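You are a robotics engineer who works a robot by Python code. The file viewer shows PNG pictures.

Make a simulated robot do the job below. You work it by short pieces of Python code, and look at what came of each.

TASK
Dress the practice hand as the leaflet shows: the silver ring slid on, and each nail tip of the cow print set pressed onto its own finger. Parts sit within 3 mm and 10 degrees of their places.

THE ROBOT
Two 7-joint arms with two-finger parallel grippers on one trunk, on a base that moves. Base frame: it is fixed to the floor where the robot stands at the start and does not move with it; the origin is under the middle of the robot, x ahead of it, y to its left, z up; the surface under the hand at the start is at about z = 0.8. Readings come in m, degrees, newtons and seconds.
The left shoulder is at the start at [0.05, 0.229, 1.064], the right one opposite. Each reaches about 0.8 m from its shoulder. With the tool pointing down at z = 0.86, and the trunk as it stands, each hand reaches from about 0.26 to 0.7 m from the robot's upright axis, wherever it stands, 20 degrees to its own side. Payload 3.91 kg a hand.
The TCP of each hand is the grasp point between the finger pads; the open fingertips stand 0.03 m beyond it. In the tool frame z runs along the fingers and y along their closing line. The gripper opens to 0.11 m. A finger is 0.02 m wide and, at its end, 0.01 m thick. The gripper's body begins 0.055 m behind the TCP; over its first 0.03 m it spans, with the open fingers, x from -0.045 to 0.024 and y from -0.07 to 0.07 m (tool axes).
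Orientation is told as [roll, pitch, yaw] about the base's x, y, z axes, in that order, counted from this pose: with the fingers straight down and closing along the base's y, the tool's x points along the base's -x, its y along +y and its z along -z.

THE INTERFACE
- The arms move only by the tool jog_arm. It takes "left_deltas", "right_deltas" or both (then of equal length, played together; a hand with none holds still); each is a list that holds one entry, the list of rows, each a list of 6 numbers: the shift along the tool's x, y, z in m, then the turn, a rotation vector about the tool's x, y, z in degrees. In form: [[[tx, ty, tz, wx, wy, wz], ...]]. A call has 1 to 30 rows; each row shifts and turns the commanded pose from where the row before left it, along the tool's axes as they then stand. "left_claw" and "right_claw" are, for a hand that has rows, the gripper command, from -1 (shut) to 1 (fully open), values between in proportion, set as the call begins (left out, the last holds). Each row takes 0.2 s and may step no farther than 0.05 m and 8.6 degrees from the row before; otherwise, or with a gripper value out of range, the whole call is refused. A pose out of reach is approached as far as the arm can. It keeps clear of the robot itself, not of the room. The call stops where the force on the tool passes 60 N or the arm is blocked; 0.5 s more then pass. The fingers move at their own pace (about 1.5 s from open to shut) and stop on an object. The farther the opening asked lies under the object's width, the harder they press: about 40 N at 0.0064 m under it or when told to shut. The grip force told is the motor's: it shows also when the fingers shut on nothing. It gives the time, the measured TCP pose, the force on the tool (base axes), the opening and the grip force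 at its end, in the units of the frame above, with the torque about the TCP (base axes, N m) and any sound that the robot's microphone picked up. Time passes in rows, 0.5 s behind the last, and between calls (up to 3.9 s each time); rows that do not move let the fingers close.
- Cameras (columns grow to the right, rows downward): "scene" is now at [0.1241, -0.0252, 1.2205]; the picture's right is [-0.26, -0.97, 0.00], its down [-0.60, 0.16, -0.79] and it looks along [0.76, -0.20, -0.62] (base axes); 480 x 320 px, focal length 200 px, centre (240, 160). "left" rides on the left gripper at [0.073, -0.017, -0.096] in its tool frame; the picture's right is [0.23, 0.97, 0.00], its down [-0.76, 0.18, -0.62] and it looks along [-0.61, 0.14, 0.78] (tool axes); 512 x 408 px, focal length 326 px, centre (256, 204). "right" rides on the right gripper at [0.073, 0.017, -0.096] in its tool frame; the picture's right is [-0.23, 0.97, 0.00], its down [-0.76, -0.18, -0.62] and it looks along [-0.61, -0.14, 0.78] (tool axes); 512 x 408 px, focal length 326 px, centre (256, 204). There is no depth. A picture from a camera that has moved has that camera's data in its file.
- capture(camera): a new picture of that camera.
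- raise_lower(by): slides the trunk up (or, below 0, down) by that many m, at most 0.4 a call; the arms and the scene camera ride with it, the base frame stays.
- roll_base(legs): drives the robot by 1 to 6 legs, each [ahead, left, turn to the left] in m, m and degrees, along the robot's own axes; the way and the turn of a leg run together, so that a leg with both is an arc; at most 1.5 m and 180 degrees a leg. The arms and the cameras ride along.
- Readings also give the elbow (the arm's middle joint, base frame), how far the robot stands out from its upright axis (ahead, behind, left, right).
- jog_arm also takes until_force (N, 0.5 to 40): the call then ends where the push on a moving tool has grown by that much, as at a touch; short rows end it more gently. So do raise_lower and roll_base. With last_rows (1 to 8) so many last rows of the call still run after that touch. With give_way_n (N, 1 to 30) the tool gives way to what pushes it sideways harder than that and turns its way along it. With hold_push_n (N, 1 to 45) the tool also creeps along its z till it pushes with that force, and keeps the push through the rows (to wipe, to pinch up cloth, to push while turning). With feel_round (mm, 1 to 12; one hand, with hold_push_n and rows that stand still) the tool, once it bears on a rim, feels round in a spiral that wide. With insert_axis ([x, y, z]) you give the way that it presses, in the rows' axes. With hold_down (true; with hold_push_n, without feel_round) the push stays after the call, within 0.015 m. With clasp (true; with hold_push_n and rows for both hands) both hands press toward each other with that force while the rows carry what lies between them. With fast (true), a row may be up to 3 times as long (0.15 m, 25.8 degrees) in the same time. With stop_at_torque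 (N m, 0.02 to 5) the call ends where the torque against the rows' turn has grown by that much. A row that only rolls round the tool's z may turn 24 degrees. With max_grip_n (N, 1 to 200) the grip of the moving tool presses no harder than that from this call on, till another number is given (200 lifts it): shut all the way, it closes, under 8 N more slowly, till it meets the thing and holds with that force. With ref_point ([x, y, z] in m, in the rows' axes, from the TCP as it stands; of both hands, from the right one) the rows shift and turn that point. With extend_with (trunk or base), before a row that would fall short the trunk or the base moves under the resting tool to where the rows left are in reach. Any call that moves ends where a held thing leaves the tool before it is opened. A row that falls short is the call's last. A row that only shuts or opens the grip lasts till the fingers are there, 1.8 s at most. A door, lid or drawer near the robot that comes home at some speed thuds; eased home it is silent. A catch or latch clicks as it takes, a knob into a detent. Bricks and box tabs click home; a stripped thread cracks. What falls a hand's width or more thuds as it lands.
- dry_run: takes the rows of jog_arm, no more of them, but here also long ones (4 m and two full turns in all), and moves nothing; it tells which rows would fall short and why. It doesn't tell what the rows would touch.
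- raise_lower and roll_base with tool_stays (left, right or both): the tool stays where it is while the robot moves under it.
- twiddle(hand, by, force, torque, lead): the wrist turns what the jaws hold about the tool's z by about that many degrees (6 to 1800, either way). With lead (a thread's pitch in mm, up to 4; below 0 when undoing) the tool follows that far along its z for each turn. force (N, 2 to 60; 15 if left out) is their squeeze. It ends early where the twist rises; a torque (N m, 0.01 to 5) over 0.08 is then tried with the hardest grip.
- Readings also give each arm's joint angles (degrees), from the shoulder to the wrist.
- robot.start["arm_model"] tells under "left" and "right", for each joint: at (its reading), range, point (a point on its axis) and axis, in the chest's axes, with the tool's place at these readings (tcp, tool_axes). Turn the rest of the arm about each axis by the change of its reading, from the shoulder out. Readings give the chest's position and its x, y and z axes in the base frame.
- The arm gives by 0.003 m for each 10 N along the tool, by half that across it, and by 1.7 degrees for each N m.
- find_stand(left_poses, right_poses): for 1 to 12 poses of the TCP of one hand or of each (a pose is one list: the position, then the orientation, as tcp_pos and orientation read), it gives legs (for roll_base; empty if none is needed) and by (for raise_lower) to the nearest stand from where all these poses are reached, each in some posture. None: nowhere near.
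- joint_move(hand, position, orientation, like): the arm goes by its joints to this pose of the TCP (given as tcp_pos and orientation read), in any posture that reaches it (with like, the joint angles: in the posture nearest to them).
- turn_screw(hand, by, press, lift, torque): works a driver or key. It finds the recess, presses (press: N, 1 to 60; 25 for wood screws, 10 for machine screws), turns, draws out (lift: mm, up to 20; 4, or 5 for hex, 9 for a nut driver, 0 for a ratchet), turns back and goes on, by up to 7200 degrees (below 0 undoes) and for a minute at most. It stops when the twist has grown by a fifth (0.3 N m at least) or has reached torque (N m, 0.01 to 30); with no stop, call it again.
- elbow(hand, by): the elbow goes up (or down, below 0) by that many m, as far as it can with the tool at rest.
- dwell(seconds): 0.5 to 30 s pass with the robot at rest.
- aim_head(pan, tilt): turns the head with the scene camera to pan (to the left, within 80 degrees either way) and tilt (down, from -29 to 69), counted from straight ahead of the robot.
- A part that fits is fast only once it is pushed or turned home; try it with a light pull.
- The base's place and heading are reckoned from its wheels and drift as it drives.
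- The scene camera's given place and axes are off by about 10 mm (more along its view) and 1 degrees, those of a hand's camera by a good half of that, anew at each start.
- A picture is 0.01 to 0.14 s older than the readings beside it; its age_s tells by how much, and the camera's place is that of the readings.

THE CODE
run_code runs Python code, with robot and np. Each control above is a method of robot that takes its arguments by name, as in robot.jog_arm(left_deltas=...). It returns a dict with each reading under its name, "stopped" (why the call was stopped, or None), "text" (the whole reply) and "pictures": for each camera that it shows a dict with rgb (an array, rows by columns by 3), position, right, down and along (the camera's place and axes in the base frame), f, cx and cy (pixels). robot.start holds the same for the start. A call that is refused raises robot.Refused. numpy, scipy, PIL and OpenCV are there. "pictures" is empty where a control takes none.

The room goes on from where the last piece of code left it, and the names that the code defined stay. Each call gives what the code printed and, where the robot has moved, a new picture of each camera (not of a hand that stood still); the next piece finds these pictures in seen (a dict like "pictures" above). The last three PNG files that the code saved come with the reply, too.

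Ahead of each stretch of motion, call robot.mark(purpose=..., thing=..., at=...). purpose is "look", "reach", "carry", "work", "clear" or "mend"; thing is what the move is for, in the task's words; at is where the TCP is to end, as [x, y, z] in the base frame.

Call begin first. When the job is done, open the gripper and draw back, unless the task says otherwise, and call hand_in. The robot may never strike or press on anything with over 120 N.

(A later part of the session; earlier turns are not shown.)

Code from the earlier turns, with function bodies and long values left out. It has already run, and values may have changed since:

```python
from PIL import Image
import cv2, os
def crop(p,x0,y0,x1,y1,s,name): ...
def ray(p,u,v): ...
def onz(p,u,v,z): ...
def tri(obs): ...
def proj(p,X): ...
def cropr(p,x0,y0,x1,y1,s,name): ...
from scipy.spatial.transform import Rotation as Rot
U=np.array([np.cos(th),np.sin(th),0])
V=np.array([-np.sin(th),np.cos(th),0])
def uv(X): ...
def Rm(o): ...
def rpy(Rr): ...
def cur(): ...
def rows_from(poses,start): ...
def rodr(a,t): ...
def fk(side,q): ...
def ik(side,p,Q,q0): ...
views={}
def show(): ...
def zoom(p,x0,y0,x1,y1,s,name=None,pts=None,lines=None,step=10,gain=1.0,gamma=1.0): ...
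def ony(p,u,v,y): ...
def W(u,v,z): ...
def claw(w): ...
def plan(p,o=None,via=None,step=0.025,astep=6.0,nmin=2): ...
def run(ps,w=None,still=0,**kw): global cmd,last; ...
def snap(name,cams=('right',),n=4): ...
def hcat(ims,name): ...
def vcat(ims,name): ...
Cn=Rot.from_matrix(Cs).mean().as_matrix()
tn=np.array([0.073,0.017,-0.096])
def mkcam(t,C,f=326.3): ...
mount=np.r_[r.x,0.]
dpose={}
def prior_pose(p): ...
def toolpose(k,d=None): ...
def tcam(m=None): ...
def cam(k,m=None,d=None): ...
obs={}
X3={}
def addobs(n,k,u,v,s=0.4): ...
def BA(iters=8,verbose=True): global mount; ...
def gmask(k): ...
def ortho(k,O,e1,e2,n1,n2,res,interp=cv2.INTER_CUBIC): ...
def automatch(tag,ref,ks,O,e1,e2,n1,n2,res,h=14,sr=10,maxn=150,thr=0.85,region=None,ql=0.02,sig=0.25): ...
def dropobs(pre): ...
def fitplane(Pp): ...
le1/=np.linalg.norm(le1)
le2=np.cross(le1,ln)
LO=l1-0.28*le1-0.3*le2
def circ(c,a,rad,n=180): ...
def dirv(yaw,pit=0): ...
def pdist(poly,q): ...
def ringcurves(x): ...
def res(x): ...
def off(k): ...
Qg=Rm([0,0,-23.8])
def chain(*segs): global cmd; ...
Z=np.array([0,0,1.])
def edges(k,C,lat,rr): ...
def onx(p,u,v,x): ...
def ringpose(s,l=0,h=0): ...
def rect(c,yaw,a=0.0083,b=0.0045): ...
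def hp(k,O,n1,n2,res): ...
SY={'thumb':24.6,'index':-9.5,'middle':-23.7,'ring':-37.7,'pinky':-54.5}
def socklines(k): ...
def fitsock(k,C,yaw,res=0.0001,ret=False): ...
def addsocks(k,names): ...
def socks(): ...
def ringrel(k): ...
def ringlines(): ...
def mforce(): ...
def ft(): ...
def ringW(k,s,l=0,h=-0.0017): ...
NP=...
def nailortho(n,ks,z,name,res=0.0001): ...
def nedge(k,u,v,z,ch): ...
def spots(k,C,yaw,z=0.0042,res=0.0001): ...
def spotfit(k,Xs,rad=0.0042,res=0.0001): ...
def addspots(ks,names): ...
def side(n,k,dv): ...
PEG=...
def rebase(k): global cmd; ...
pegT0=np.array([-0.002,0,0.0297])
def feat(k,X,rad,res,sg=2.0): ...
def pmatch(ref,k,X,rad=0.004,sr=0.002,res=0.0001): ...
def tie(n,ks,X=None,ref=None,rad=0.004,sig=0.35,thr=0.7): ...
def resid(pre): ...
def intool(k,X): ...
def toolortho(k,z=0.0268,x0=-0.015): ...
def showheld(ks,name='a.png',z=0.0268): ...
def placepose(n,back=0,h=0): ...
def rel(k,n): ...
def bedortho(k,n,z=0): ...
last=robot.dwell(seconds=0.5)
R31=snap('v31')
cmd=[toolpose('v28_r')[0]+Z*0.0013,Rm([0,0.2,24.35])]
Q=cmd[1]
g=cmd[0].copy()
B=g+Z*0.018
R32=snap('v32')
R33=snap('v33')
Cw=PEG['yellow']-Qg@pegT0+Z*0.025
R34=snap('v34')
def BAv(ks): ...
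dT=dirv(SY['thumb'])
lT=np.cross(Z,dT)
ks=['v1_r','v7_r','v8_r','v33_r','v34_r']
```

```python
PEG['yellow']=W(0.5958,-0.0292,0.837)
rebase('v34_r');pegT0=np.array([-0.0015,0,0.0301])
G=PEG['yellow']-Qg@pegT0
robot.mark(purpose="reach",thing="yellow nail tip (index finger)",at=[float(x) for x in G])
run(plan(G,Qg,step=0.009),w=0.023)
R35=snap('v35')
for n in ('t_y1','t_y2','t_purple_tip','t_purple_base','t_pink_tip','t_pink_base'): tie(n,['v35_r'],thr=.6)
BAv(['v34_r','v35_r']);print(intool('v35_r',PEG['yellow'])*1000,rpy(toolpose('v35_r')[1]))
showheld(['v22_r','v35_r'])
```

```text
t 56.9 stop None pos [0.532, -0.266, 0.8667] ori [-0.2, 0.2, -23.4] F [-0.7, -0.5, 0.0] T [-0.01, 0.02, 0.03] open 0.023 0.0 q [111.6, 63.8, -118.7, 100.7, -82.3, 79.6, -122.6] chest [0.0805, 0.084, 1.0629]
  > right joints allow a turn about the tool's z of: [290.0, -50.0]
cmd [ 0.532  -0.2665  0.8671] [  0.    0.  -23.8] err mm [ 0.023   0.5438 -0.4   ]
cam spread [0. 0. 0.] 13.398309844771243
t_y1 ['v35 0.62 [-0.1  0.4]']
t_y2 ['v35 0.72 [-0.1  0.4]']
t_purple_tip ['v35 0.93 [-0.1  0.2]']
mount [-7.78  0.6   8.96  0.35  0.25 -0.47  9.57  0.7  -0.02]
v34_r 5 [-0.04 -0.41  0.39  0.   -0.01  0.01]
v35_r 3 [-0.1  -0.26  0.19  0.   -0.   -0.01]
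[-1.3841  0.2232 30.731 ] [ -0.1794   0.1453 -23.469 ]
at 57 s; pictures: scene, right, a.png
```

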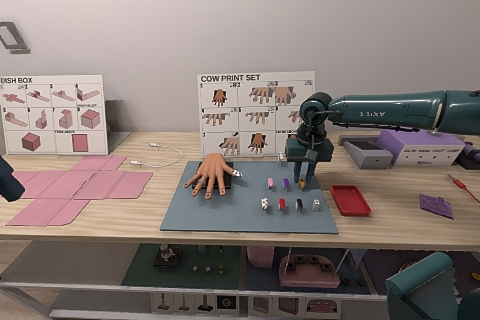

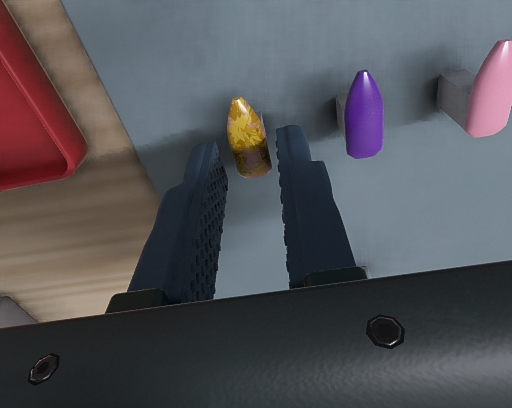

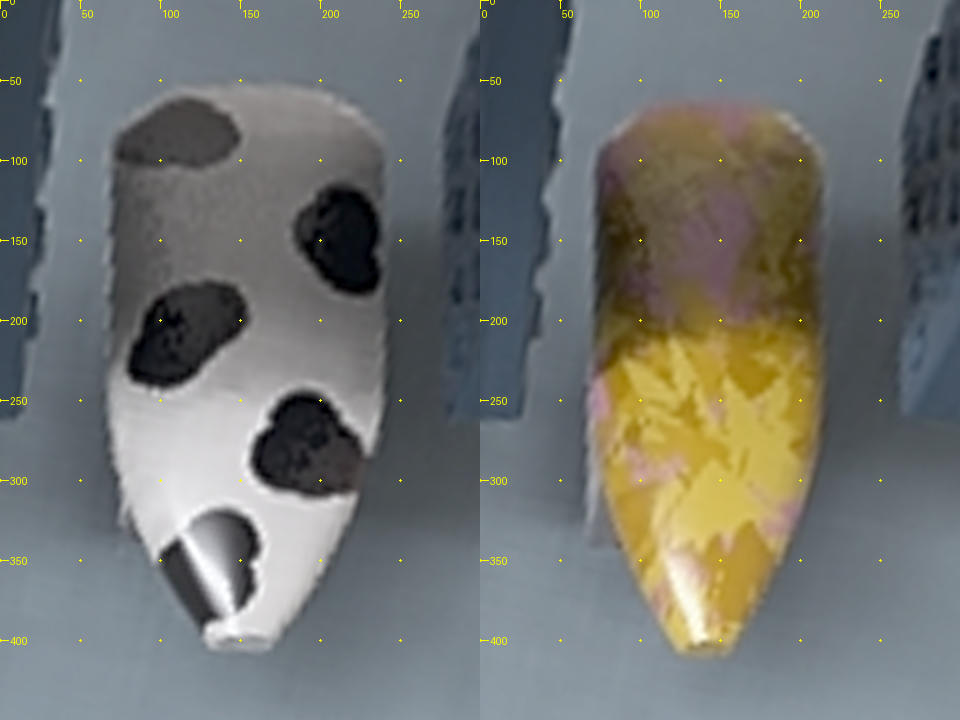

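```python
g=cmd[0]+Qg@np.array([0,0.0004,0.0008])
robot.mark(purpose="reach",thing="yellow nail tip (index finger)",at=[float(x) for x in g])
run([(g,Qg)])
run([],w=0.0,still=1,max_grip_n=20);ft()
R36=snap('v36')
for n in ('t_y1','t_y2','t_purple_tip','t_purple_base','t_pink_tip','t_pink_base'): tie(n,['v36_r'],thr=.6)
BAv(['v35_r','v36_r']);pegT=intool('v36_r',PEG['yellow']);print(pegT*1000)
if 0.012<last['right_opening']<0.016:
    B=g+Z*0.012
    Cw=W(0.575,0.04,0.905)
    robot.mark(purpose="carry",thing="yellow nail tip (index finger)",at=[float(x) for x in Cw])
    ps=[(g+Z*0.003,Qg),(g+Z*0.007,Qg),(B,Qg)]
    c0=cmd;cmd=[B,Qg];ps+=plan(Cw,[0,0,-20],via=[B+Z*0.026],step=0.02);cmd=c0
    run(ps)
    R37=snap('v37')
    showheld(['v24_r','v36_r','v37_r'])
```

```text
t 57.2 stop None pos [0.5323, -0.2672, 0.8669] ori [-0.1, 0.2, -23.4] F [0.7, -0.2, 0.8] T [-0.03, -0.01, -0.01] open 0.023 0.0 q [111.4, 63.8, -118.6, 100.8, -82.3, 79.5, -122.5] chest [0.0805, 0.0839, 1.0629]
  > right joints allow a turn about the tool's z of: [290.0, -50.0]
cmd [ 0.5321 -0.2662  0.8663] [  0.    0.  -23.8] err mm [ 0.1616 -1.0222  0.6   ]
t 58.3 stop None pos [0.5323, -0.2671, 0.8669] ori [-0.1, 0.2, -23.4] F [-0.3, 0.9, -0.4] T [0.02, -0.04, 0.01] open 0.0133 19.7 q [111.4, 63.8, -118.6, 100.8, -82.4, 79.5, -122.5] chest [0.0805, 0.0838, 1.063]
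  > left_mean force: [0.11, 0.06, -0.05]
  > right_mean force: [0.07, -0.24, -0.13]
  > right joints allow a turn about the tool's z of: [290.0, -50.0]
cmd [ 0.5321 -0.2662  0.8663] [  0.    0.  -23.8] err mm [ 0.1616 -0.9222  0.6   ]
tool F [-0.16 -0.19  0.13] T [-0.034 -0.029 -0.01 ]
cam spread [0. 0. 0.] 0.801620583129085
t_y2 ['v36 0.65 [ 0.1 -0. ]']
t_purple_tip ['v36 0.91 [0.1 0.2]']
mount [-7.77  0.6   8.96  0.35  0.25 -0.47  9.57  0.7  -0.02]
v35_r 3 [-0.13 -0.23  0.31  0.    0.   -0.01]
v36_r 2 [ 0.01 -0.06 -0.27 -0.   -0.   -0.  ]
[-1.327  -0.2336 29.3287]
t 60.4 stop None pos [0.5402, -0.1957, 0.9061] ori [0.1, 0.1, -19.6] F [-0.3, -0.3, -0.6] T [0.0, 0.01, -0.01] open 0.0133 19.8 q [112.3, 55.0, -113.4, 101.9, -78.5, 82.8, -116.8] chest [0.0805, 0.0838, 1.0629]
  > right joints allow a turn about the tool's z of: [290.0, -50.0]
cmd [ 0.5422 -0.1954  0.905 ] [  0.   0. -20.] err mm [-2.0436 -0.2598  1.1   ]
cam spread [0. 0. 0.] 5.737173840890523
at 60 s; pictures: scene, right, a.png
```

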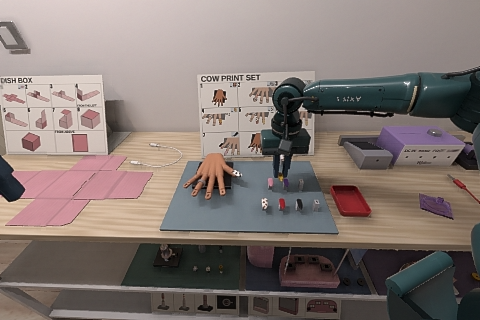

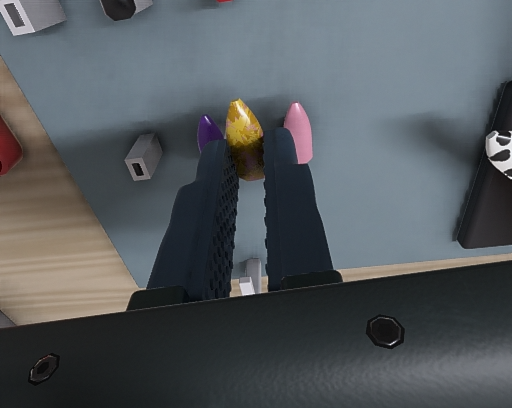

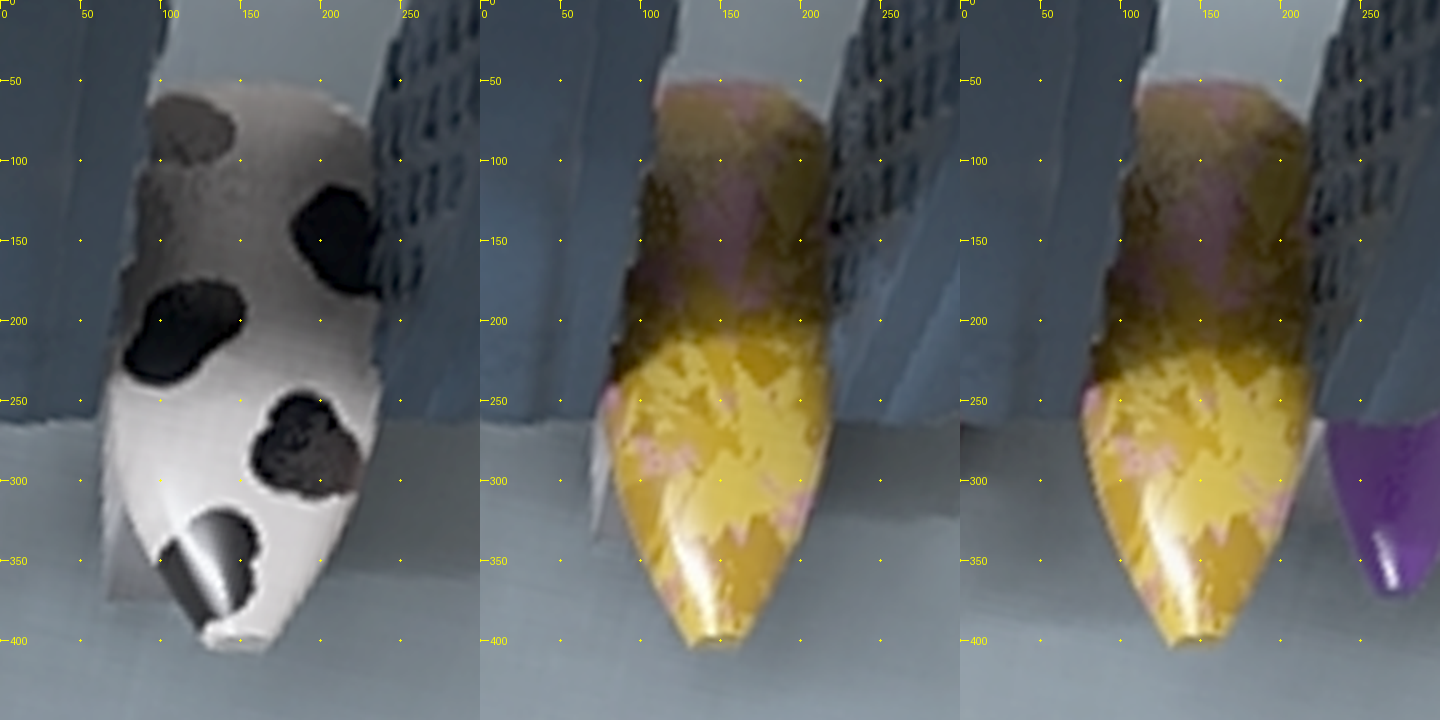

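```python
tie('t_pink_tip',['v37_r'],thr=.6)
BAv(['v37_r'])
ims=[nailortho(n,['v37_r'],z,None).crop((0,0,300,300)).resize((450,450)) for n in ('cow','yellow') for z in (0.837,0.807)]
vcat([hcat(ims[:2]+[nailortho('pink',['v37_r'],0.8395,None)],None),hcat(ims[2:]+[nailortho('black',['v37_r'],0.8395,None)],None)],'a.png')
hcat([zoom(R37,0,0,70,50,10,step=5),zoom(R37,115,128,170,188,10,step=5)],'b.png')
print(uv(cam('v37_r')['position']))
```

```text
t_pink_tip ['v37 0.73 [-0.2  0.7]']
mount [-7.78  0.6   8.97  0.34  0.25 -0.47  9.57  0.69 -0.02]
v37_r 1 [-0.12 -0.43  0.   -0.01  0.   -0.  ]
[0.5087 0.0518 0.9924]
at 60 s; pictures: a.png, b.png
```

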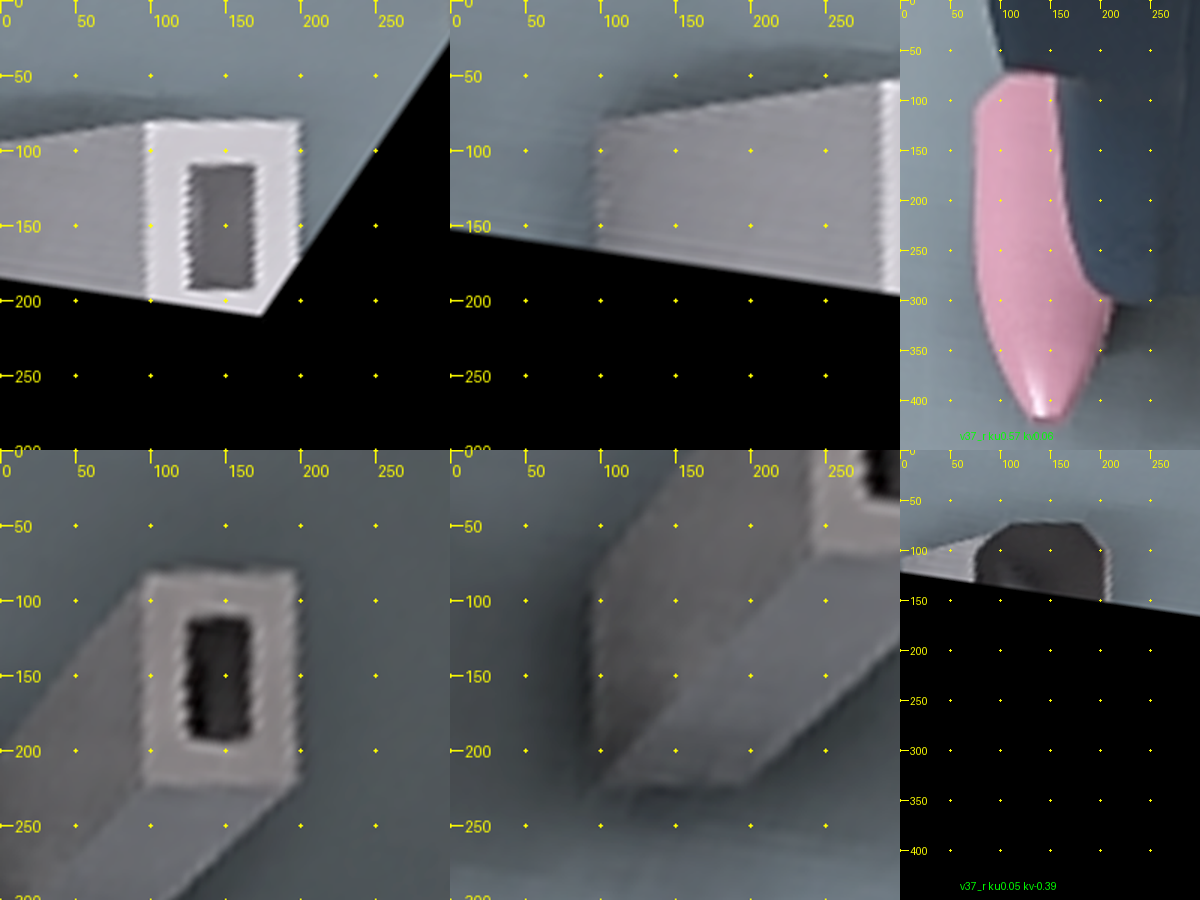

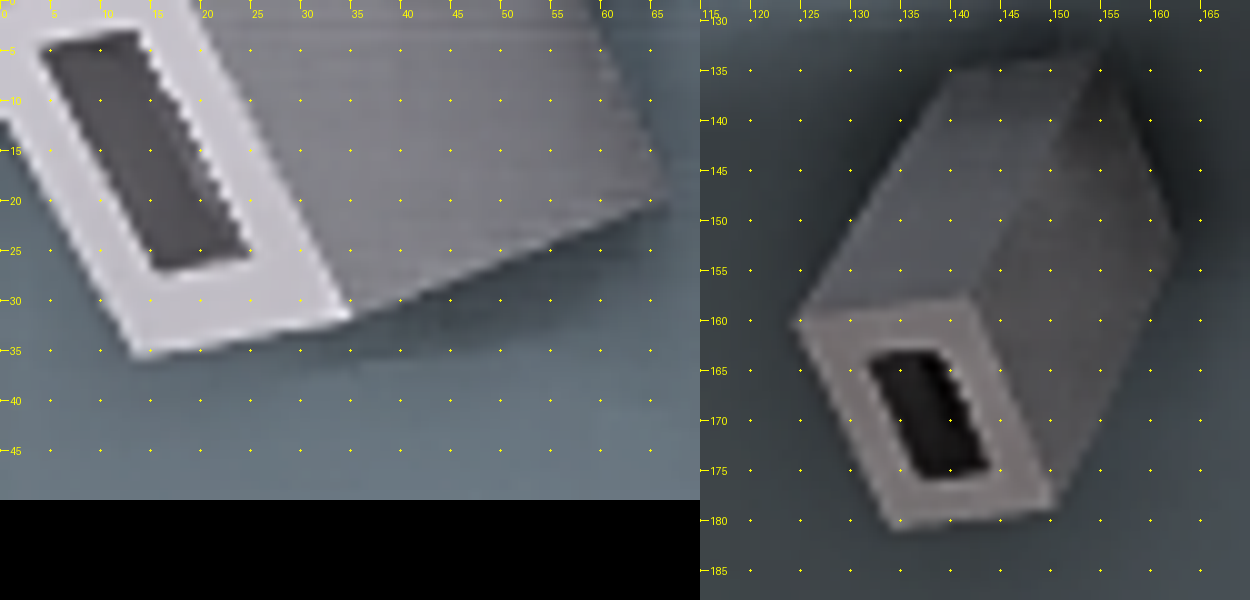

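```python
def pshift(a,b,u,v,h=10,sr=8):
    def g(k):
        x=cv2.getRectSubPix(np.log(views[k]['rgb'].astype(np.float32)+15),(2*(h+sr)+1,)*2,(u,v));return cv2.resize(x,None,fx=8,fy=8,interpolation=cv2.INTER_CUBIC)
    A,B=g(a),g(b);M=cv2.matchTemplate(B,A[8*sr:-8*sr,8*sr:-8*sr],cv2.TM_CCOEFF_NORMED);_,mx,_,(x,y)=cv2.minMaxLoc(M);return x/8-sr,y/8-sr,round(mx,2)
for nm,(u,v) in {'pinkbase':(478,131),'pinktip':(497,46),'purpletip':(363,74),'purplebase':(352,154),'ytip':(238,102),'ymid':(243,125),'ybase':(252,176),'tray':(80,150)}.items(): print(nm,pshift('v35_r','v36_r',u,v))
for k in ['v22_r','v23_r','v26_r','v27_r','v28_r','v31_r','v35_r','v36_r']: print(k,fk('right',views[k]['q'])[0],views[k]['trunk'],toolpose(k)[0])
for k in ['v8_r','v9_r','v10_r','v11_r','v12_r','v13_r','v16_r','v18_r','v19_r','v20_r','v21_r','v25_r','v32_r','v33_r','v34_r','v37_r']: print(k,np.round((toolpose(k)[0]-fk('right',views[k]['q'])[0])*1000,1))
```

```text
pinkbase (0.625, 1.375, 0.99)
pinktip (1.0, 1.0, 1.0)
purpletip (0.0, 1.125, 1.0)
purplebase (-0.125, 1.5, 1.0)
ytip (-1.75, 1.625, 0.98)
ymid (-1.5, 1.875, 0.94)
ybase (-0.875, 3.0, 0.95)
tray (-1.25, 1.25, 0.99)
v22_r [ 0.3685 -0.3396 -0.1985] [-0.285, 0.218] [ 0.4499 -0.2554  0.8662]
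v23_r [ 0.3687 -0.3398 -0.1975] [-0.285, 0.218] [ 0.4494 -0.2556  0.8664]
v26_r [ 0.5382 -0.1792 -0.1701] [-0.285, 0.218] [ 0.6192 -0.0948  0.894 ]
v27_r [ 0.5385 -0.1794 -0.1762] [-0.284, 0.219] [ 0.6198 -0.0947  0.888 ]
v28_r [ 0.5394 -0.1793 -0.1777] [-0.284, 0.219] [ 0.6198 -0.0948  0.8871]
v31_r [ 0.5384 -0.1795 -0.1771] [-0.284, 0.219] [ 0.6198 -0.0939  0.8871]
v35_r [ 0.4511 -0.3517 -0.1954] [-0.284, 0.219] [ 0.5321 -0.2667  0.8678]
v36_r [ 0.4509 -0.351  -0.1963] [-0.284, 0.219] [ 0.5323 -0.2663  0.8663]
v8_r [  81.1   84.4 1064.6]
v9_r [  80.7   84.6 1064.1]
v10_r [  81.    84.4 1064.6]
v11_r [  81.1   84.6 1064.6]
v12_r [  80.9   84.5 1064.8]
v13_r [  80.8   84.4 1063.9]
v16_r [  81.1   84.7 1064.4]
v18_r [  81.1   84.7 1064.6]
v19_r [  80.9   84.3 1064.4]
v20_r [  81.4   84.4 1064.5]
v21_r [  81.1   84.5 1064.8]
v25_r [  81.1   84.2 1063.8]
v32_r [  81.2   84.7 1064.1]
v33_r [  81.    84.6 1064. ]
v34_r [  81.6   84.6 1064.8]
v37_r [  81.    84.6 1063.1]
at 60 s; pictures: none, as the robot has not moved
```

```python
fkoff=np.mean([(p['tcp']+p['position']-Rm(p['ori'])@tn)/2-fk('right',p['q'])[0] for k,p in views.items() if k.endswith('_r') and 'q' in p],axis=0);print(fkoff)
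print(np.round([(p['tcp']+p['position']-Rm(p['ori'])@tn)/2-fk('right',p['q'])[0]-fkoff for k,p in views.items() if k.endswith('_r') and 'q' in p],4).std(0))
print(np.round([Rot.from_matrix(prior_pose(p)[1]@fk('right',p['q'])[1].T).as_rotvec(degrees=True) for k,p in views.items() if k.endswith('_r') and 'q' in p],2).std(0))
def prior_pose(p):
    C=np.c_[p['right'],p['down'],p['along']];Qs=[Rot.from_matrix(C@Cn.T).as_matrix(),Rm(p['ori'])]
    if 'q' in p: tf,Qf,_=fk('right',p['q']);Qs.append(Qf)
    Q=Rot.from_matrix(Qs).mean().as_matrix()
    ts=[p['tcp'],p['position']-Q@tn];w=[1,1]
    if 'q' in p: ts.append(tf+fkoff);w.append(6)
    return np.average(ts,axis=0,weights=w),Q
for k,p in views.items(): p.pop('pp',None);p['touch']=False
dpose.clear()
for n,(a,b) in {'t_purple_tip':(0,1.125)}.items(): pass
for nm,(u,v),z in [('pb',(478,131),.84),('pt',(497,46),.839),('ut',(363,74),.839),('ub',(352,154),.84),('tr',(80,150),.825)]:
    s=pshift('v35_r','v36_r',u,v);addobs('x35'+nm,'v35_r',u,v,.15);addobs('x35'+nm,'v36_r',u+s[0],v+s[1],.15)
dropobs('x35');obs['t_y2'].pop('v36_r',None)
BA();socks();resid('n_');resid('t_cow');resid('p_');rel('v26_r','thumb');rel('v27_r','thumb');rel('v28_r','thumb')
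print(intool('v22_r',PEG['cow'])*1000,intool('v23_r',PEG['cow'])*1000,intool('v35_r',PEG['yellow'])*1000,intool('v36_r',PEG['yellow'])*1000,uv(X3['matFR']))
```

```text
[0.0813 0.0848 1.0644]
[0.0005 0.0004 0.0007]
[0.0454 0.0551 0.0519]
mount [-7.7379  0.4728  8.9774  0.2917  0.2268 -0.4753  9.5679  0.685   0.0221]
v0_r 33 med 0.05 [-1.36 -0.17  0.22 -0.    0.01 -0.08]
v10_r 2 med 0.18 [-0.12 -0.32 -0.17  0.   -0.01 -0.04]
v11_r 3 med 0.04 [-0.    0.15  0.1  -0.03  0.01  0.04]
v12_r 3 med 0.06 [ 0.04 -0.14  0.07 -0.   -0.    0.03]
v13_r 4 med 0.01 [-0.28 -0.1  -0.25 -0.   -0.    0.02]
v14_r 4 med 0.02 [ 0.02 -0.1   0.06  0.01 -0.01  0.01]
v15_r 4 med 0.02 [ 0.33  0.4   0.22  0.02 -0.01 -0.01]
v16_r 3 med 0.01 [ 0.05  0.07  0.02  0.01 -0.   -0.02]
v17_r 3 med 0.01 [-0.12  0.1   0.29 -0.01  0.01 -0.01]
v18_r 4 med 0.04 [-0.06  0.26  0.06  0.    0.01 -0.02]
v19_r 4 med 0.02 [-0.08 -0.08 -0.15  0.02 -0.01 -0.04]
v1_r 135 med 0.04 [ 0.08  0.14 -0.54  0.02  0.07 -0.01]
v20_r 7 med 0.06 [ 0.24 -0.21  0.12 -0.01 -0.01 -0.02]
v21_r 5 med 0.13 [ 0.05  0.09 -0.17 -0.01  0.01  0.02]
v22_r 3 med 0.06 [ 0.39 -0.26  0.06  0.   -0.01 -0.02]
v25_r 2 med 0.02 [-0.03 -0.45 -0.3  -0.01  0.   -0.  ]
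v26_r 1 med 0.00 [-0.2  -0.07 -0.05 -0.    0.    0.01]
v27_r 1 med 0.00 [ 0.11 -0.12 -0.06 -0.   -0.    0.  ]
v28_r 1 med 0.01 [-0.4  -0.06 -0.07 -0.    0.    0.01]
v2_r 124 med 0.03 [ 0.21  0.1   0.36  0.01 -0.04 -0.02]
v32_r 3 med 0.12 [ 0.35  0.12  0.01  0.01 -0.01 -0.02]
v33_r 11 med 0.02 [ 0.03 -0.1   0.12 -0.    0.    0.  ]
v34_r 5 med 0.14 [ 0.39 -0.12  0.51  0.   -0.01  0.  ]
v35_r 3 med 0.06 [-0.32  0.27 -0.48  0.01  0.   -0.02]
v36_r 1 med 0.07 [-0.25 -0.04 -0.11 -0.    0.    0.01]
v37_r 1 med 0.08 [-0.23 -0.01 -0.09 -0.    0.01  0.  ]
v3_r 100 med 0.02 [-0.01  0.12  0.01  0.02 -0.04  0.02]
v4_r 11 med 0.06 [-0.1  -0.04 -0.11 -0.02  0.01  0.02]
v7_r 6 med 0.03 [ 0.16  0.35  0.52  0.01 -0.02  0.  ]
v8_r 7 med 0.07 [ 0.11 -0.07  0.13 -0.01  0.01 -0.02]
v9_r 3 med 0.20 [-0.29  0.11 -0.29  0.01  0.01  0.  ]
thumb [0.606  0.1646 0.8562] {'v7': (0.1, 0.0), 'v1': (-0.0, -0.1), 'v8': (-0.0, 0.0), 'v20': (-0.0, 0.0), 'v25': (-0.0, -0.0)}
index [0.5293 0.1938 0.8563] {'v11': (-0.0, 0.1), 'v12': (0.0, 0.0), 'v13': (0.0, 0.0), 'v14': (0.0, -0.0), 'v15': (0.0, -0.0), 'v16': (0.0, -0.0), 'v17': (-0.0, 0.0), 'v18': (-0.0, -0.0), 'v19': (-0.0, -0.1), 'v25': (-0.0, 0.0), 'v26': (-0.0, -0.0), 'v27': (-0.0, 0.0), 'v28': (0.0, -0.0), 'v32': (0.0, 0.0)}
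middle [0.5155 0.2299 0.856 ] {'v8': (-0.0, 0.1), 'v1': (0.1, -0.1), 'v11': (0.0, -0.0), 'v12': (-0.0, -0.1), 'v13': (0.0, 0.0), 'v14': (0.0, 0.0), 'v15': (-0.0, 0.0), 'v16': (-0.0, -0.0), 'v17': (0.0, -0.0), 'v18': (0.0, 0.0), 'v19': (-0.0, 0.0)}
ring [0.5255 0.2684 0.8562] {'v8': (0.0, 0.0), 'v1': (-0.2, 0.3), 'v10': (0.1, -0.1), 'v11': (-0.0, -0.0), 'v12': (0.0, 0.0), 'v13': (-0.0, -0.0), 'v14': (-0.0, -0.0), 'v15': (-0.0, -0.0), 'v16': (0.0, 0.0), 'v17': (0.0, 0.0), 'v18': (0.0, 0.0), 'v19': (0.0, 0.0)}
pinky [0.5554 0.2989 0.856 ] {'v8': (-0.0, -0.1), 'v10': (-0.1, 0.2), 'v9': (-0.0, -0.0), 'v13': (-0.0, 0.0), 'v14': (0.0, 0.0), 'v15': (0.0, 0.0), 'v18': (0.0, -0.0), 'v19': (0.0, 0.0)}
n_cow1 [0.5979 0.1614 0.8632] {'v32': (-0.1, 0.1), 'v33': (0.1, -0.1)}
n_cow2 [0.5989 0.1513 0.8631] {'v32': (0.1, -0.1), 'v33': (-0.1, 0.1)}
t_cow1 [ 0.5079 -0.048   0.8414] {'v21': (-0.0, -0.0), 'v20': (-0.0, 0.1), 'v22': (0.0, -0.0)}
t_cow2 [ 0.5011 -0.0557  0.8409] {'v21': (0.0, 0.0), 'v22': (-0.0, -0.0)}
p_b1 [0.5076 0.0856 0.8415] {'v1': (0.0, 0.1), 'v8': (0.1, 0.0), 'v9': (-0.2, -0.1), 'v20': (-0.0, 0.0)}
p_b2 [0.5203 0.0857 0.8411] {'v1': (0.0, -0.0), 'v7': (-0.1, -0.0), 'v8': (-0.0, 0.0), 'v9': (0.2, 0.1), 'v20': (0.0, -0.1)}
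p_b3 [0.5003 0.0798 0.8411] {'v1': (0.0, 0.2), 'v8': (-0.1, -0.2), 'v20': (0.0, 0.1)}
socket rel. peg (tool mm) [-0.49  0.28  8.51] ori [-0.02  0.24 24.36]
socket rel. peg (tool mm) [0.09 0.55 2.61] ori [-0.1   0.28 24.33]
socket rel. peg (tool mm) [0.37 0.39 1.28] ori [-0.   -0.01 24.41]
[-1.1398 -0.8103 28.9165] [-1.403  -0.6714 29.6561] [-1.4925  0.0026 31.246 ] [-1.6289 -0.1328 30.6431] [ 0.7352 -0.0909  0.8059]
at 60 s; pictures: none, as the robot has not moved
```

```python
pegT=np.array([-0.0017,-0.0001,0.0299])
Cw2,Qp=placepose('index',0.025,0.012)
Cw=W(0.528,0.135,0.904)
robot.mark(purpose="carry",thing="yellow nail tip (index finger)",at=[float(x) for x in Cw2])
run(plan(Cw,[0,0,-14],step=0.025))
R38=snap('v38')
run(plan(Cw2,Qp,step=0.02))
R39=snap('v39')
addsocks('v38_r',['index','middle','ring','pinky']);addsocks('v39_r',['index','middle','ring','pinky'])
BAv(['v38_r','v39_r'])
hcat([bedortho(k,'thumb',0.0045) for k in ('v32_r','v33_r','v38_r','v39_r')],'a.png')
hcat([Image.fromarray(R38['rgb']),zoom(R39,215,90,305,240,5,lines=socklines('v39_r'),gamma=.7)],'b.png');
```

```text
t 61.8 stop None pos [0.5364, -0.0902, 0.9052] ori [0.1, 0.0, -13.6] F [0.0, 0.6, 0.5] T [0.0, -0.01, -0.05] open 0.0133 19.5 q [110.4, 40.6, -110.7, 103.2, -76.5, 79.8, -107.7] chest [0.0806, 0.0839, 1.0632]
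  > right joints allow a turn about the tool's z of: [290.0, -60.0]
cmd [ 0.5376 -0.0896  0.904 ] [  0.   0. -14.] err mm [-1.1773 -0.6476  1.2   ]
cam spread [0. 0. 0.] 5.703755297691994
t 63.1 stop None pos [0.5354, -0.0301, 0.8999] ori [0.0, 0.0, -10.4] F [1.1, 0.3, 0.3] T [0.02, 0.01, 0.02] open 0.0133 19.6 q [109.1, 31.3, -109.8, 100.5, -75.5, 78.1, -104.7] chest [0.0805, 0.0838, 1.0626]
  > right joints allow a turn about the tool's z of: [290.0, -70.0]
cmd [ 0.5363 -0.0311  0.8982] [  0.    0.  -10.8] err mm [-0.8863  1.0454  1.6652]
cam spread [0. 0. 0.] 1.607860689848856
v38_r index d(mm) [0.25 0.2  0.  ] [-9.73  4.34  8.32  0.03]
v38_r middle d(mm) [0.34 0.72 0.  ] [-23.53   4.25   8.28   0.02]
v38_r ring hidden
v38_r pinky hidden
v39_r index hidden
v39_r middle hidden
v39_r ring d(mm) [1.15 0.75 0.  ] [-37.44   4.17   8.23   0.02]
v39_r pinky d(mm) [1.47 1.09 0.  ] [-54.69   4.     8.25   0.03]
mount [-7.86  0.47  8.93  0.29  0.28 -0.47  9.56  0.68  0.01]
v38_r 2 [-0.07 -0.06 -0.33 -0.04  0.01  0.03]
v39_r 2 [-0.43  0.14 -0.61 -0.02  0.05  0.02]
at 63 s; pictures: scene, right, a.png, b.png
```

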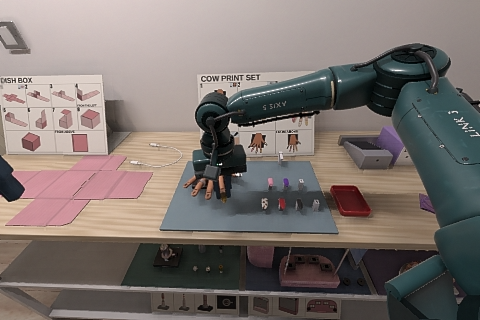

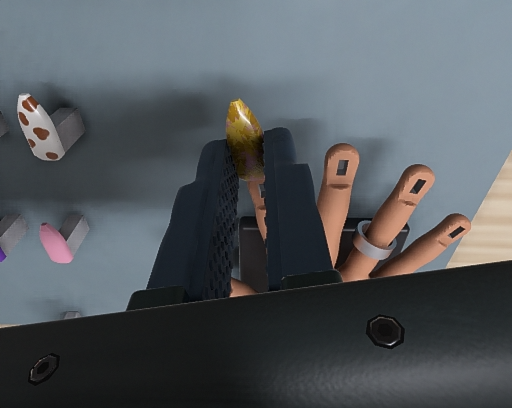

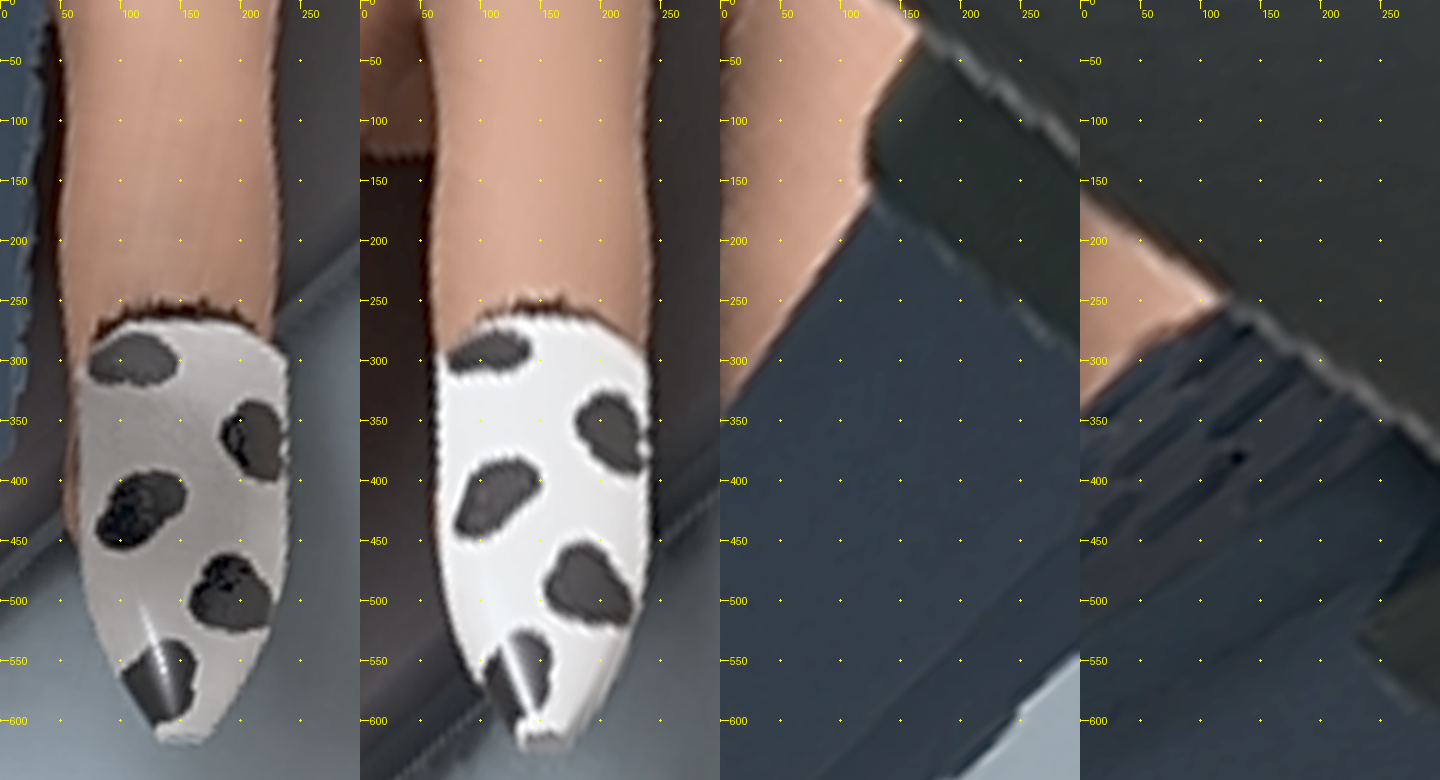

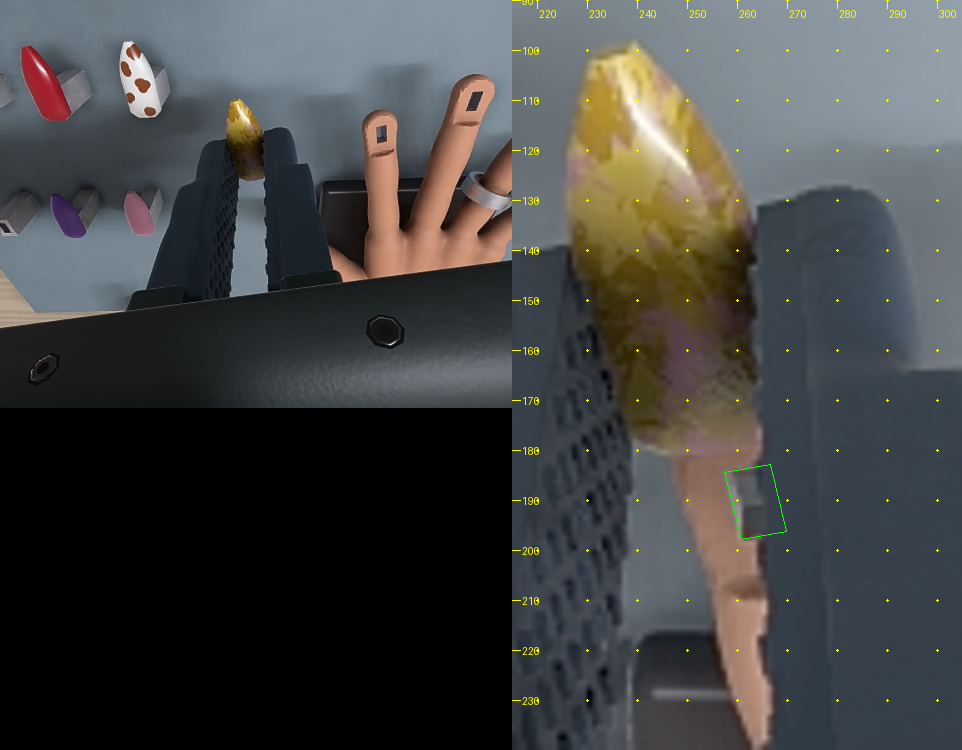

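```python
_gm=gmask
def gmask(k):
    c=tcam();w=views[k]['open']/2;m=np.full((408,512),255,np.uint8)
    cv2.fillConvexPoly(m,np.array([[0,324],[512,257],[512,408],[0,408]]),0)
    for s in (-1,1):
        for (y1,z0,z1,xx) in [(0.0112,0.0305,-0.06,0.0098),(0.0148,0.003,-0.06,0.0098),(0.019,-0.039,-0.06,0.011)]:
            q=proj(c,np.array([[x,s*y,z] for x in (-xx,xx) for y in (w,w+y1) for z in (z0,z1)]))
            cv2.fillConvexPoly(m,cv2.convexHull(q.astype(np.int32)),0)
    return m
addsocks('v39_r',['middle']);addspots(['v38_r','v39_r'],['b1','b2','b3']);BAv(['v38_r','v39_r']);socks()
e=rel('v39_r','index');rebase('v39_r')
Cw,Qp=placepose('index',0,0.008)
robot.mark(purpose="carry",thing="yellow nail tip (index finger)",at=[float(x) for x in Cw])
run(plan(Cw,Qp,step=0.009))
R40=snap('v40')
addsocks('v40_r',['middle','ring','pinky']);addspots(['v40_r'],['b1','b2','b3']);BAv(['v40_r']);e=rel('v40_r','index')
showheld(['v25_r','v37_r','v40_r'])
```

```text
v39_r middle d(mm) [0.03 0.02 0.  ] [-22.99   4.23   8.35   0.03]
v38_r b1 [ 0.2 -0.1]; v38_r b2 [ 0.2 -0. ]; v38_r b3 [ 0.2 -0.1]; 
v39_r b1 [ 0.3 -0.6]; v39_r b2 [ 0.3 -0.5]; v39_r b3 [ 0.5 -0.6]; 
mount [-7.81  0.48  8.94  0.29  0.26 -0.47  9.57  0.69  0.  ]
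v38_r 5 [-0.17 -0.07 -0.32 -0.03  0.01 -0.  ]
v39_r 6 [-0.41  0.14 -0.85  0.03  0.02 -0.01]
thumb [0.606  0.1647 0.8563] {'v7': (0.1, 0.0), 'v1': (-0.1, -0.1), 'v8': (-0.0, -0.0), 'v20': (-0.0, 0.0), 'v25': (0.0, 0.1)}
index [0.5293 0.1938 0.8563] {'v11': (-0.0, 0.0), 'v12': (0.0, 0.0), 'v13': (0.0, 0.0), 'v14': (0.0, 0.0), 'v15': (0.0, -0.0), 'v16': (0.0, -0.0), 'v17': (-0.0, -0.0), 'v18': (-0.0, -0.0), 'v19': (-0.0, -0.0), 'v25': (-0.0, -0.0), 'v26': (-0.0, -0.0), 'v27': (-0.0, -0.0), 'v28': (-0.0, -0.0), 'v32': (-0.0, 0.0), 'v38': (0.0, 0.1)}
middle [0.5154 0.23   0.8563] {'v8': (0.1, 0.1), 'v1': (0.1, -0.1), 'v11': (0.0, 0.0), 'v12': (-0.0, -0.0), 'v13': (0.0, -0.0), 'v14': (-0.0, -0.0), 'v15': (-0.0, 0.0), 'v16': (-0.0, -0.0), 'v17': (0.0, 0.0), 'v18': (0.0, 0.0), 'v19': (0.0, 0.0), 'v38': (-0.0, -0.1), 'v39': (-0.0, 0.0)}
ring [0.5254 0.2684 0.8565] {'v8': (0.0, 0.0), 'v1': (-0.1, 0.3), 'v10': (0.1, -0.2), 'v11': (-0.0, -0.0), 'v12': (0.0, 0.0), 'v13': (-0.0, -0.0), 'v14': (-0.0, -0.0), 'v15': (-0.0, -0.0), 'v16': (0.0, 0.0), 'v17': (0.0, -0.0), 'v18': (-0.0, 0.0), 'v19': (0.0, 0.0), 'v39': (0.0, 0.0)}
pinky [0.5552 0.2988 0.8564] {'v8': (-0.0, -0.1), 'v10': (-0.1, 0.2), 'v9': (-0.0, -0.0), 'v13': (0.0, 0.0), 'v14': (0.0, 0.0), 'v15': (0.0, 0.0), 'v18': (0.0, -0.0), 'v19': (-0.0, 0.0), 'v39': (0.0, -0.1)}
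socket rel. peg (tool mm) [-25.87  -0.06  13.1 ] ori [ -0.07  -0.02 -10.45]
t 64.1 stop None pos [0.5597, -0.0358, 0.8926] ori [-0.2, 0.1, -10.9] F [0.1, 0.9, -0.1] T [0.0, 0.01, -0.02] open 0.0133 19.4 q [107.2, 29.9, -109.7, 94.4, -75.7, 78.4, -108.6] chest [0.0806, 0.0839, 1.0626]
  > right joints allow a turn about the tool's z of: [290.0, -60.0]
cmd [ 0.5608 -0.0359  0.8942] [  0.    0.  -10.8] err mm [-1.1175  0.073  -1.6253]
cam spread [0. 0. 0.] 2.5471382889093137
v40_r middle d(mm) [0.13 0.46 0.  ] [-23.89   4.39   8.33   0.02]
v40_r ring d(mm) [0.24 0.65 0.  ] [-37.63   4.25   8.32   0.02]
v40_r pinky d(mm) [0.43 0.85 0.  ] [-54.49   4.03   8.26   0.03]
v40_r b2 [ 0.3 -0.3]; 
mount [-7.82  0.47  8.94  0.29  0.26 -0.47  9.56  0.69 -0.01]
v40_r 4 [-0.   -0.28 -0.61  0.01  0.02 -0.  ]
socket rel. peg (tool mm) [0.04 0.25 7.04] ori [ -0.12   0.05 -10.93]
at 64 s; pictures: scene, right, a.png
```

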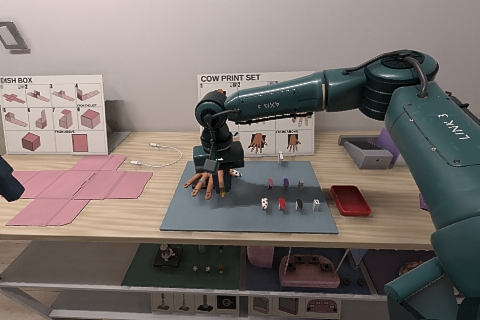

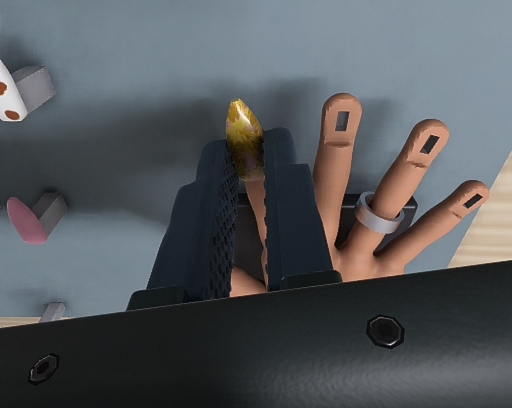

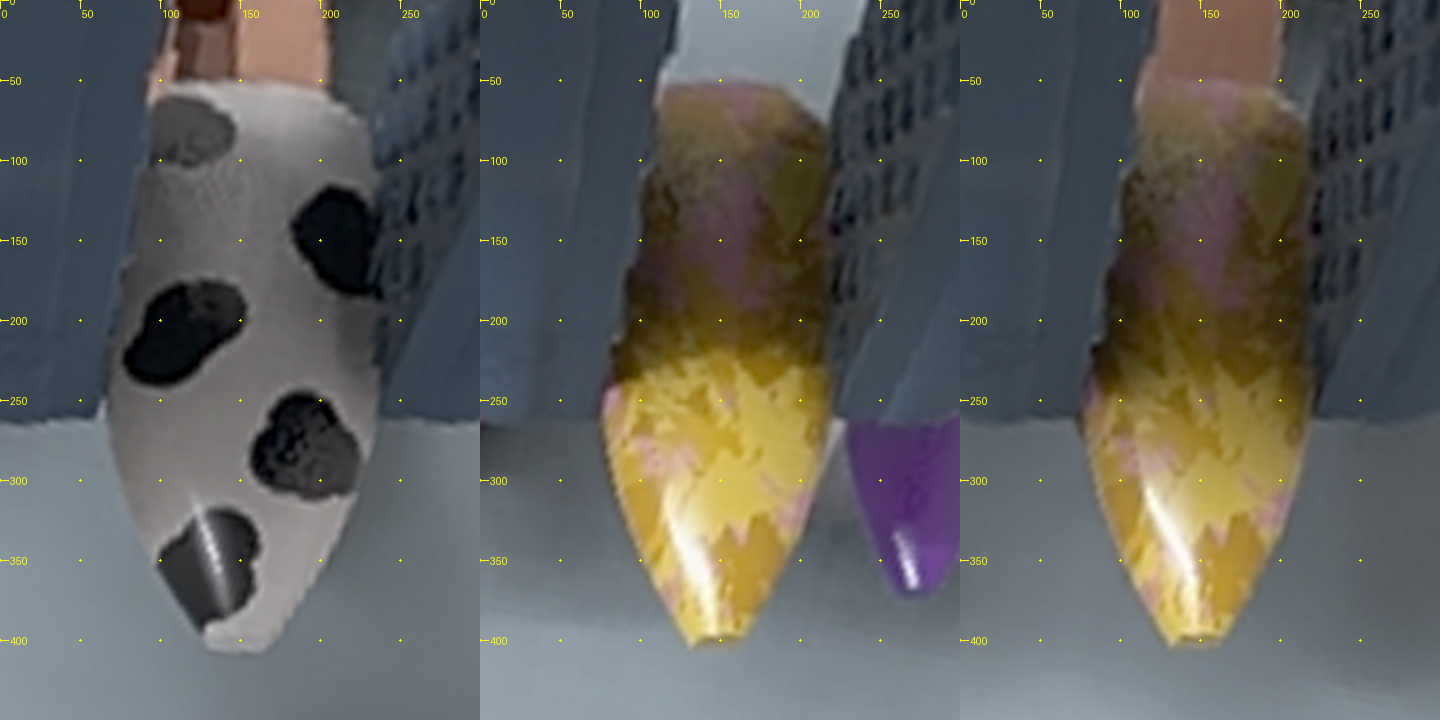

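```python
Q=cmd[1];A=cmd[0]+Q@np.array([-0.0001,0.0001,0]);B=A-Z*0.0085
robot.mark(purpose="work",thing="yellow nail tip (index finger)",at=[float(x) for x in B])
run([(A+(B-A)*i/6,Q) for i in range(1,7)],until_force=5,still=2);ft()
def look(name,n,others):
    snap(name);k=name+'_r';addsocks(k,others);BAv([k]);return rel(k,n)
e=look('v41','index',['middle','ring','pinky'])
showheld(['v28_r','v40_r','v41_r'])
```

```text
cmd reset to reading
t 66.0 stop stopped in row 7 (right hand): the force on the tool changed by as much as was asked; the commanded pose now lies on the row's line, as far along as the tool got pos [0.5605, -0.0356, 0.8877] ori [-0.2, 0.0, -10.9] F [-0.3, -0.7, -0.7] T [-0.03, -0.05, -0.02] open 0.0133 19.7 q [106.7, 29.9, -109.9, 94.4, -76.2, 78.0, -108.4] chest [0.0806, 0.0838, 1.0626]
  > right joints allow a turn about the tool's z of: [290.0, -60.0]
  > stopped in row 7 (right hand): the force on the tool changed by as much as was asked; the commanded pose now lies on the row's line, as far along as the tool got
cmd [ 0.5605 -0.0356  0.8877] [  0.    0.  -10.8] err mm [0. 0. 0.]
tool F [ 0.16 -0.74  0.7 ] T [ 0.02  -0.055  0.02 ]
cam spread [0. 0. 0.] 2.4238839741625817
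v41_r middle d(mm) [0.47 0.03 0.  ] [-23.33   4.41   8.33   0.02]
v41_r ring d(mm) [0.52 0.14 0.  ] [-37.3    4.24   8.28   0.02]
v41_r pinky d(mm) [0.62 0.27 0.  ] [-54.74   4.05   8.26   0.03]
mount [-7.83  0.47  8.94  0.29  0.27 -0.47  9.56  0.69 -0.01]
v41_r 3 [-0.25  0.18 -0.28 -0.01  0.02  0.01]
socket rel. peg (tool mm) [0.09 0.15 2.47] ori [ -0.17   0.03 -10.97]
at 66 s; pictures: scene, right, a.png
```

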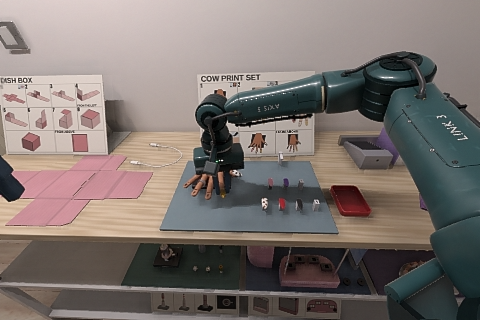

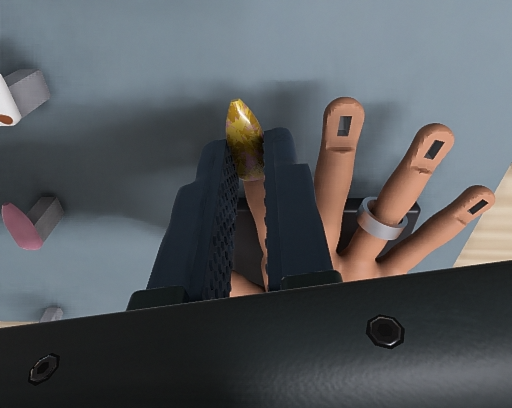

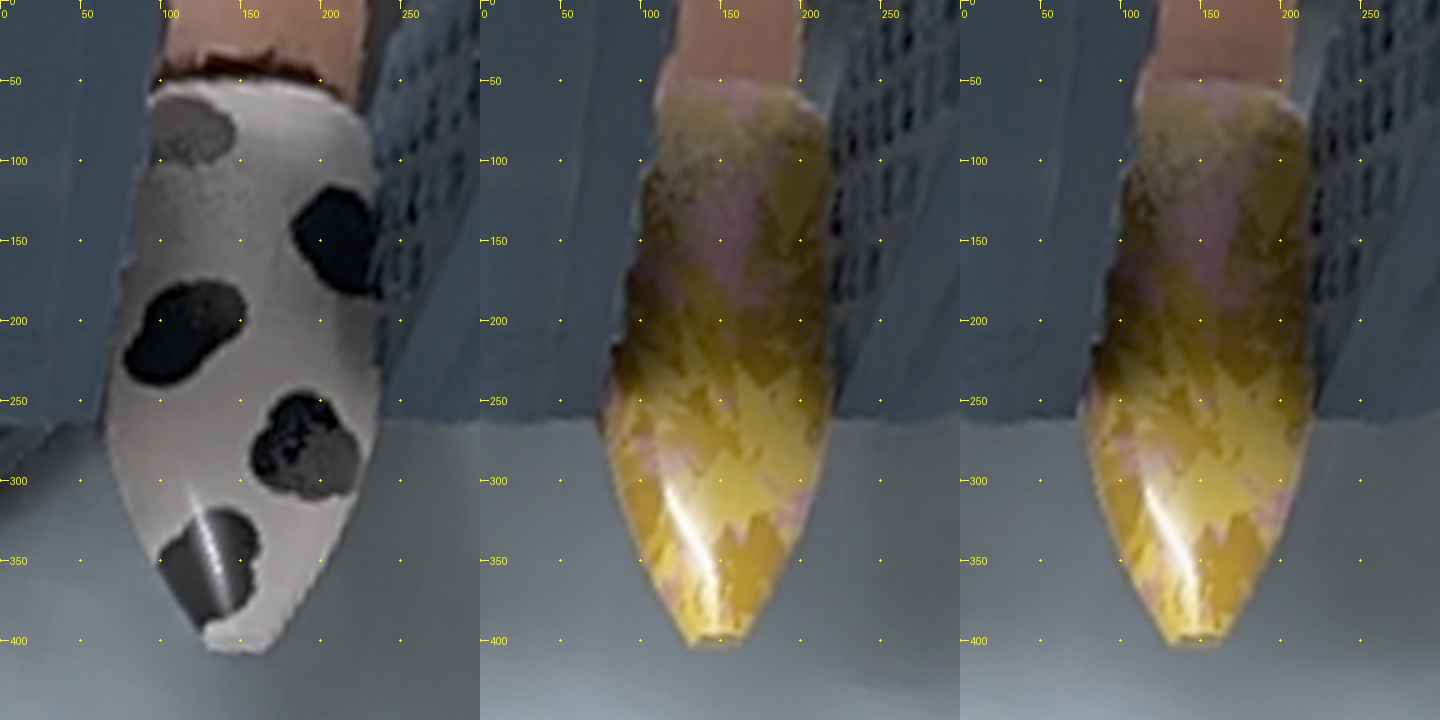

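```python
rebase('v41_r')
robot.mark(purpose="work",thing="yellow nail tip (index finger)",at=[float(x) for x in cmd[0]-Z*0.002])
run([],still=7,hold_push_n=12);ft()
e=look('v42','index',['middle','ring','pinky'])
showheld(['v28_r','v41_r','v42_r'])
for n in ('middle','ring','pinky'): print([np.round(obs['s_'+n][k][:2],2) for k in ('v40_r','v41_r','v42_r')])
print(pshift('v41_r','v42_r',25,235),pshift('v40_r','v41_r',28,232,sr=12))
```

```text
cmd reset to reading
t 67.7 stop None pos [0.561, -0.0365, 0.8872] ori [-0.1, 0.0, -11.0] F [-3.5, -1.4, 12.4] T [-0.05, 0.09, -0.01] open 0.0133 19.5 q [106.4, 29.9, -109.8, 94.3, -76.4, 77.9, -108.5] chest [0.0795, 0.0832, 1.0634]
  > left_mean force: [0.1, 0.04, 0.04]
  > right_mean force: [-2.24, -1.78, 10.34]
  > right joints allow a turn about the tool's z of: [290.0, -60.0]
cmd [ 0.561  -0.0365  0.8872] [ -0.1709   0.0256 -10.9669] err mm [0. 0. 0.]
tool F [  1.87  -2.2  -10.33] T [0.066 0.079 0.01 ]
cam spread [0. 0. 0.] 1.0504908343545751
v42_r middle d(mm) [0.86 0.36 0.  ] [-23.25   4.39   8.41   0.02]
v42_r ring d(mm) [0.88 0.4  0.  ] [-37.68   4.21   8.31   0.02]
v42_r pinky d(mm) [0.98 0.44 0.  ] [-54.83   4.01   8.25   0.03]
mount [-7.82  0.47  8.93  0.29  0.26 -0.46  9.56  0.69 -0.01]
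v42_r 3 [-0.74  0.04 -0.21  0.    0.01  0.03]
socket rel. peg (tool mm) [0.01 0.12 1.1 ] ori [ -0.07  -0.02 -11.02]
[array([342.2, 121.4]), array([344.25, 126.32]), array([344.88, 127.95])]
[array([429.53, 144.74]), array([433.96, 149.98]), array([435.17, 151.47])]
[array([472.51, 201.27]), array([477.57, 207.2 ]), array([478.85, 208.76])]
(-1.625, 2.125, 0.96) (-4.875, 5.75, 0.98)
at 68 s; pictures: scene, a.png
```

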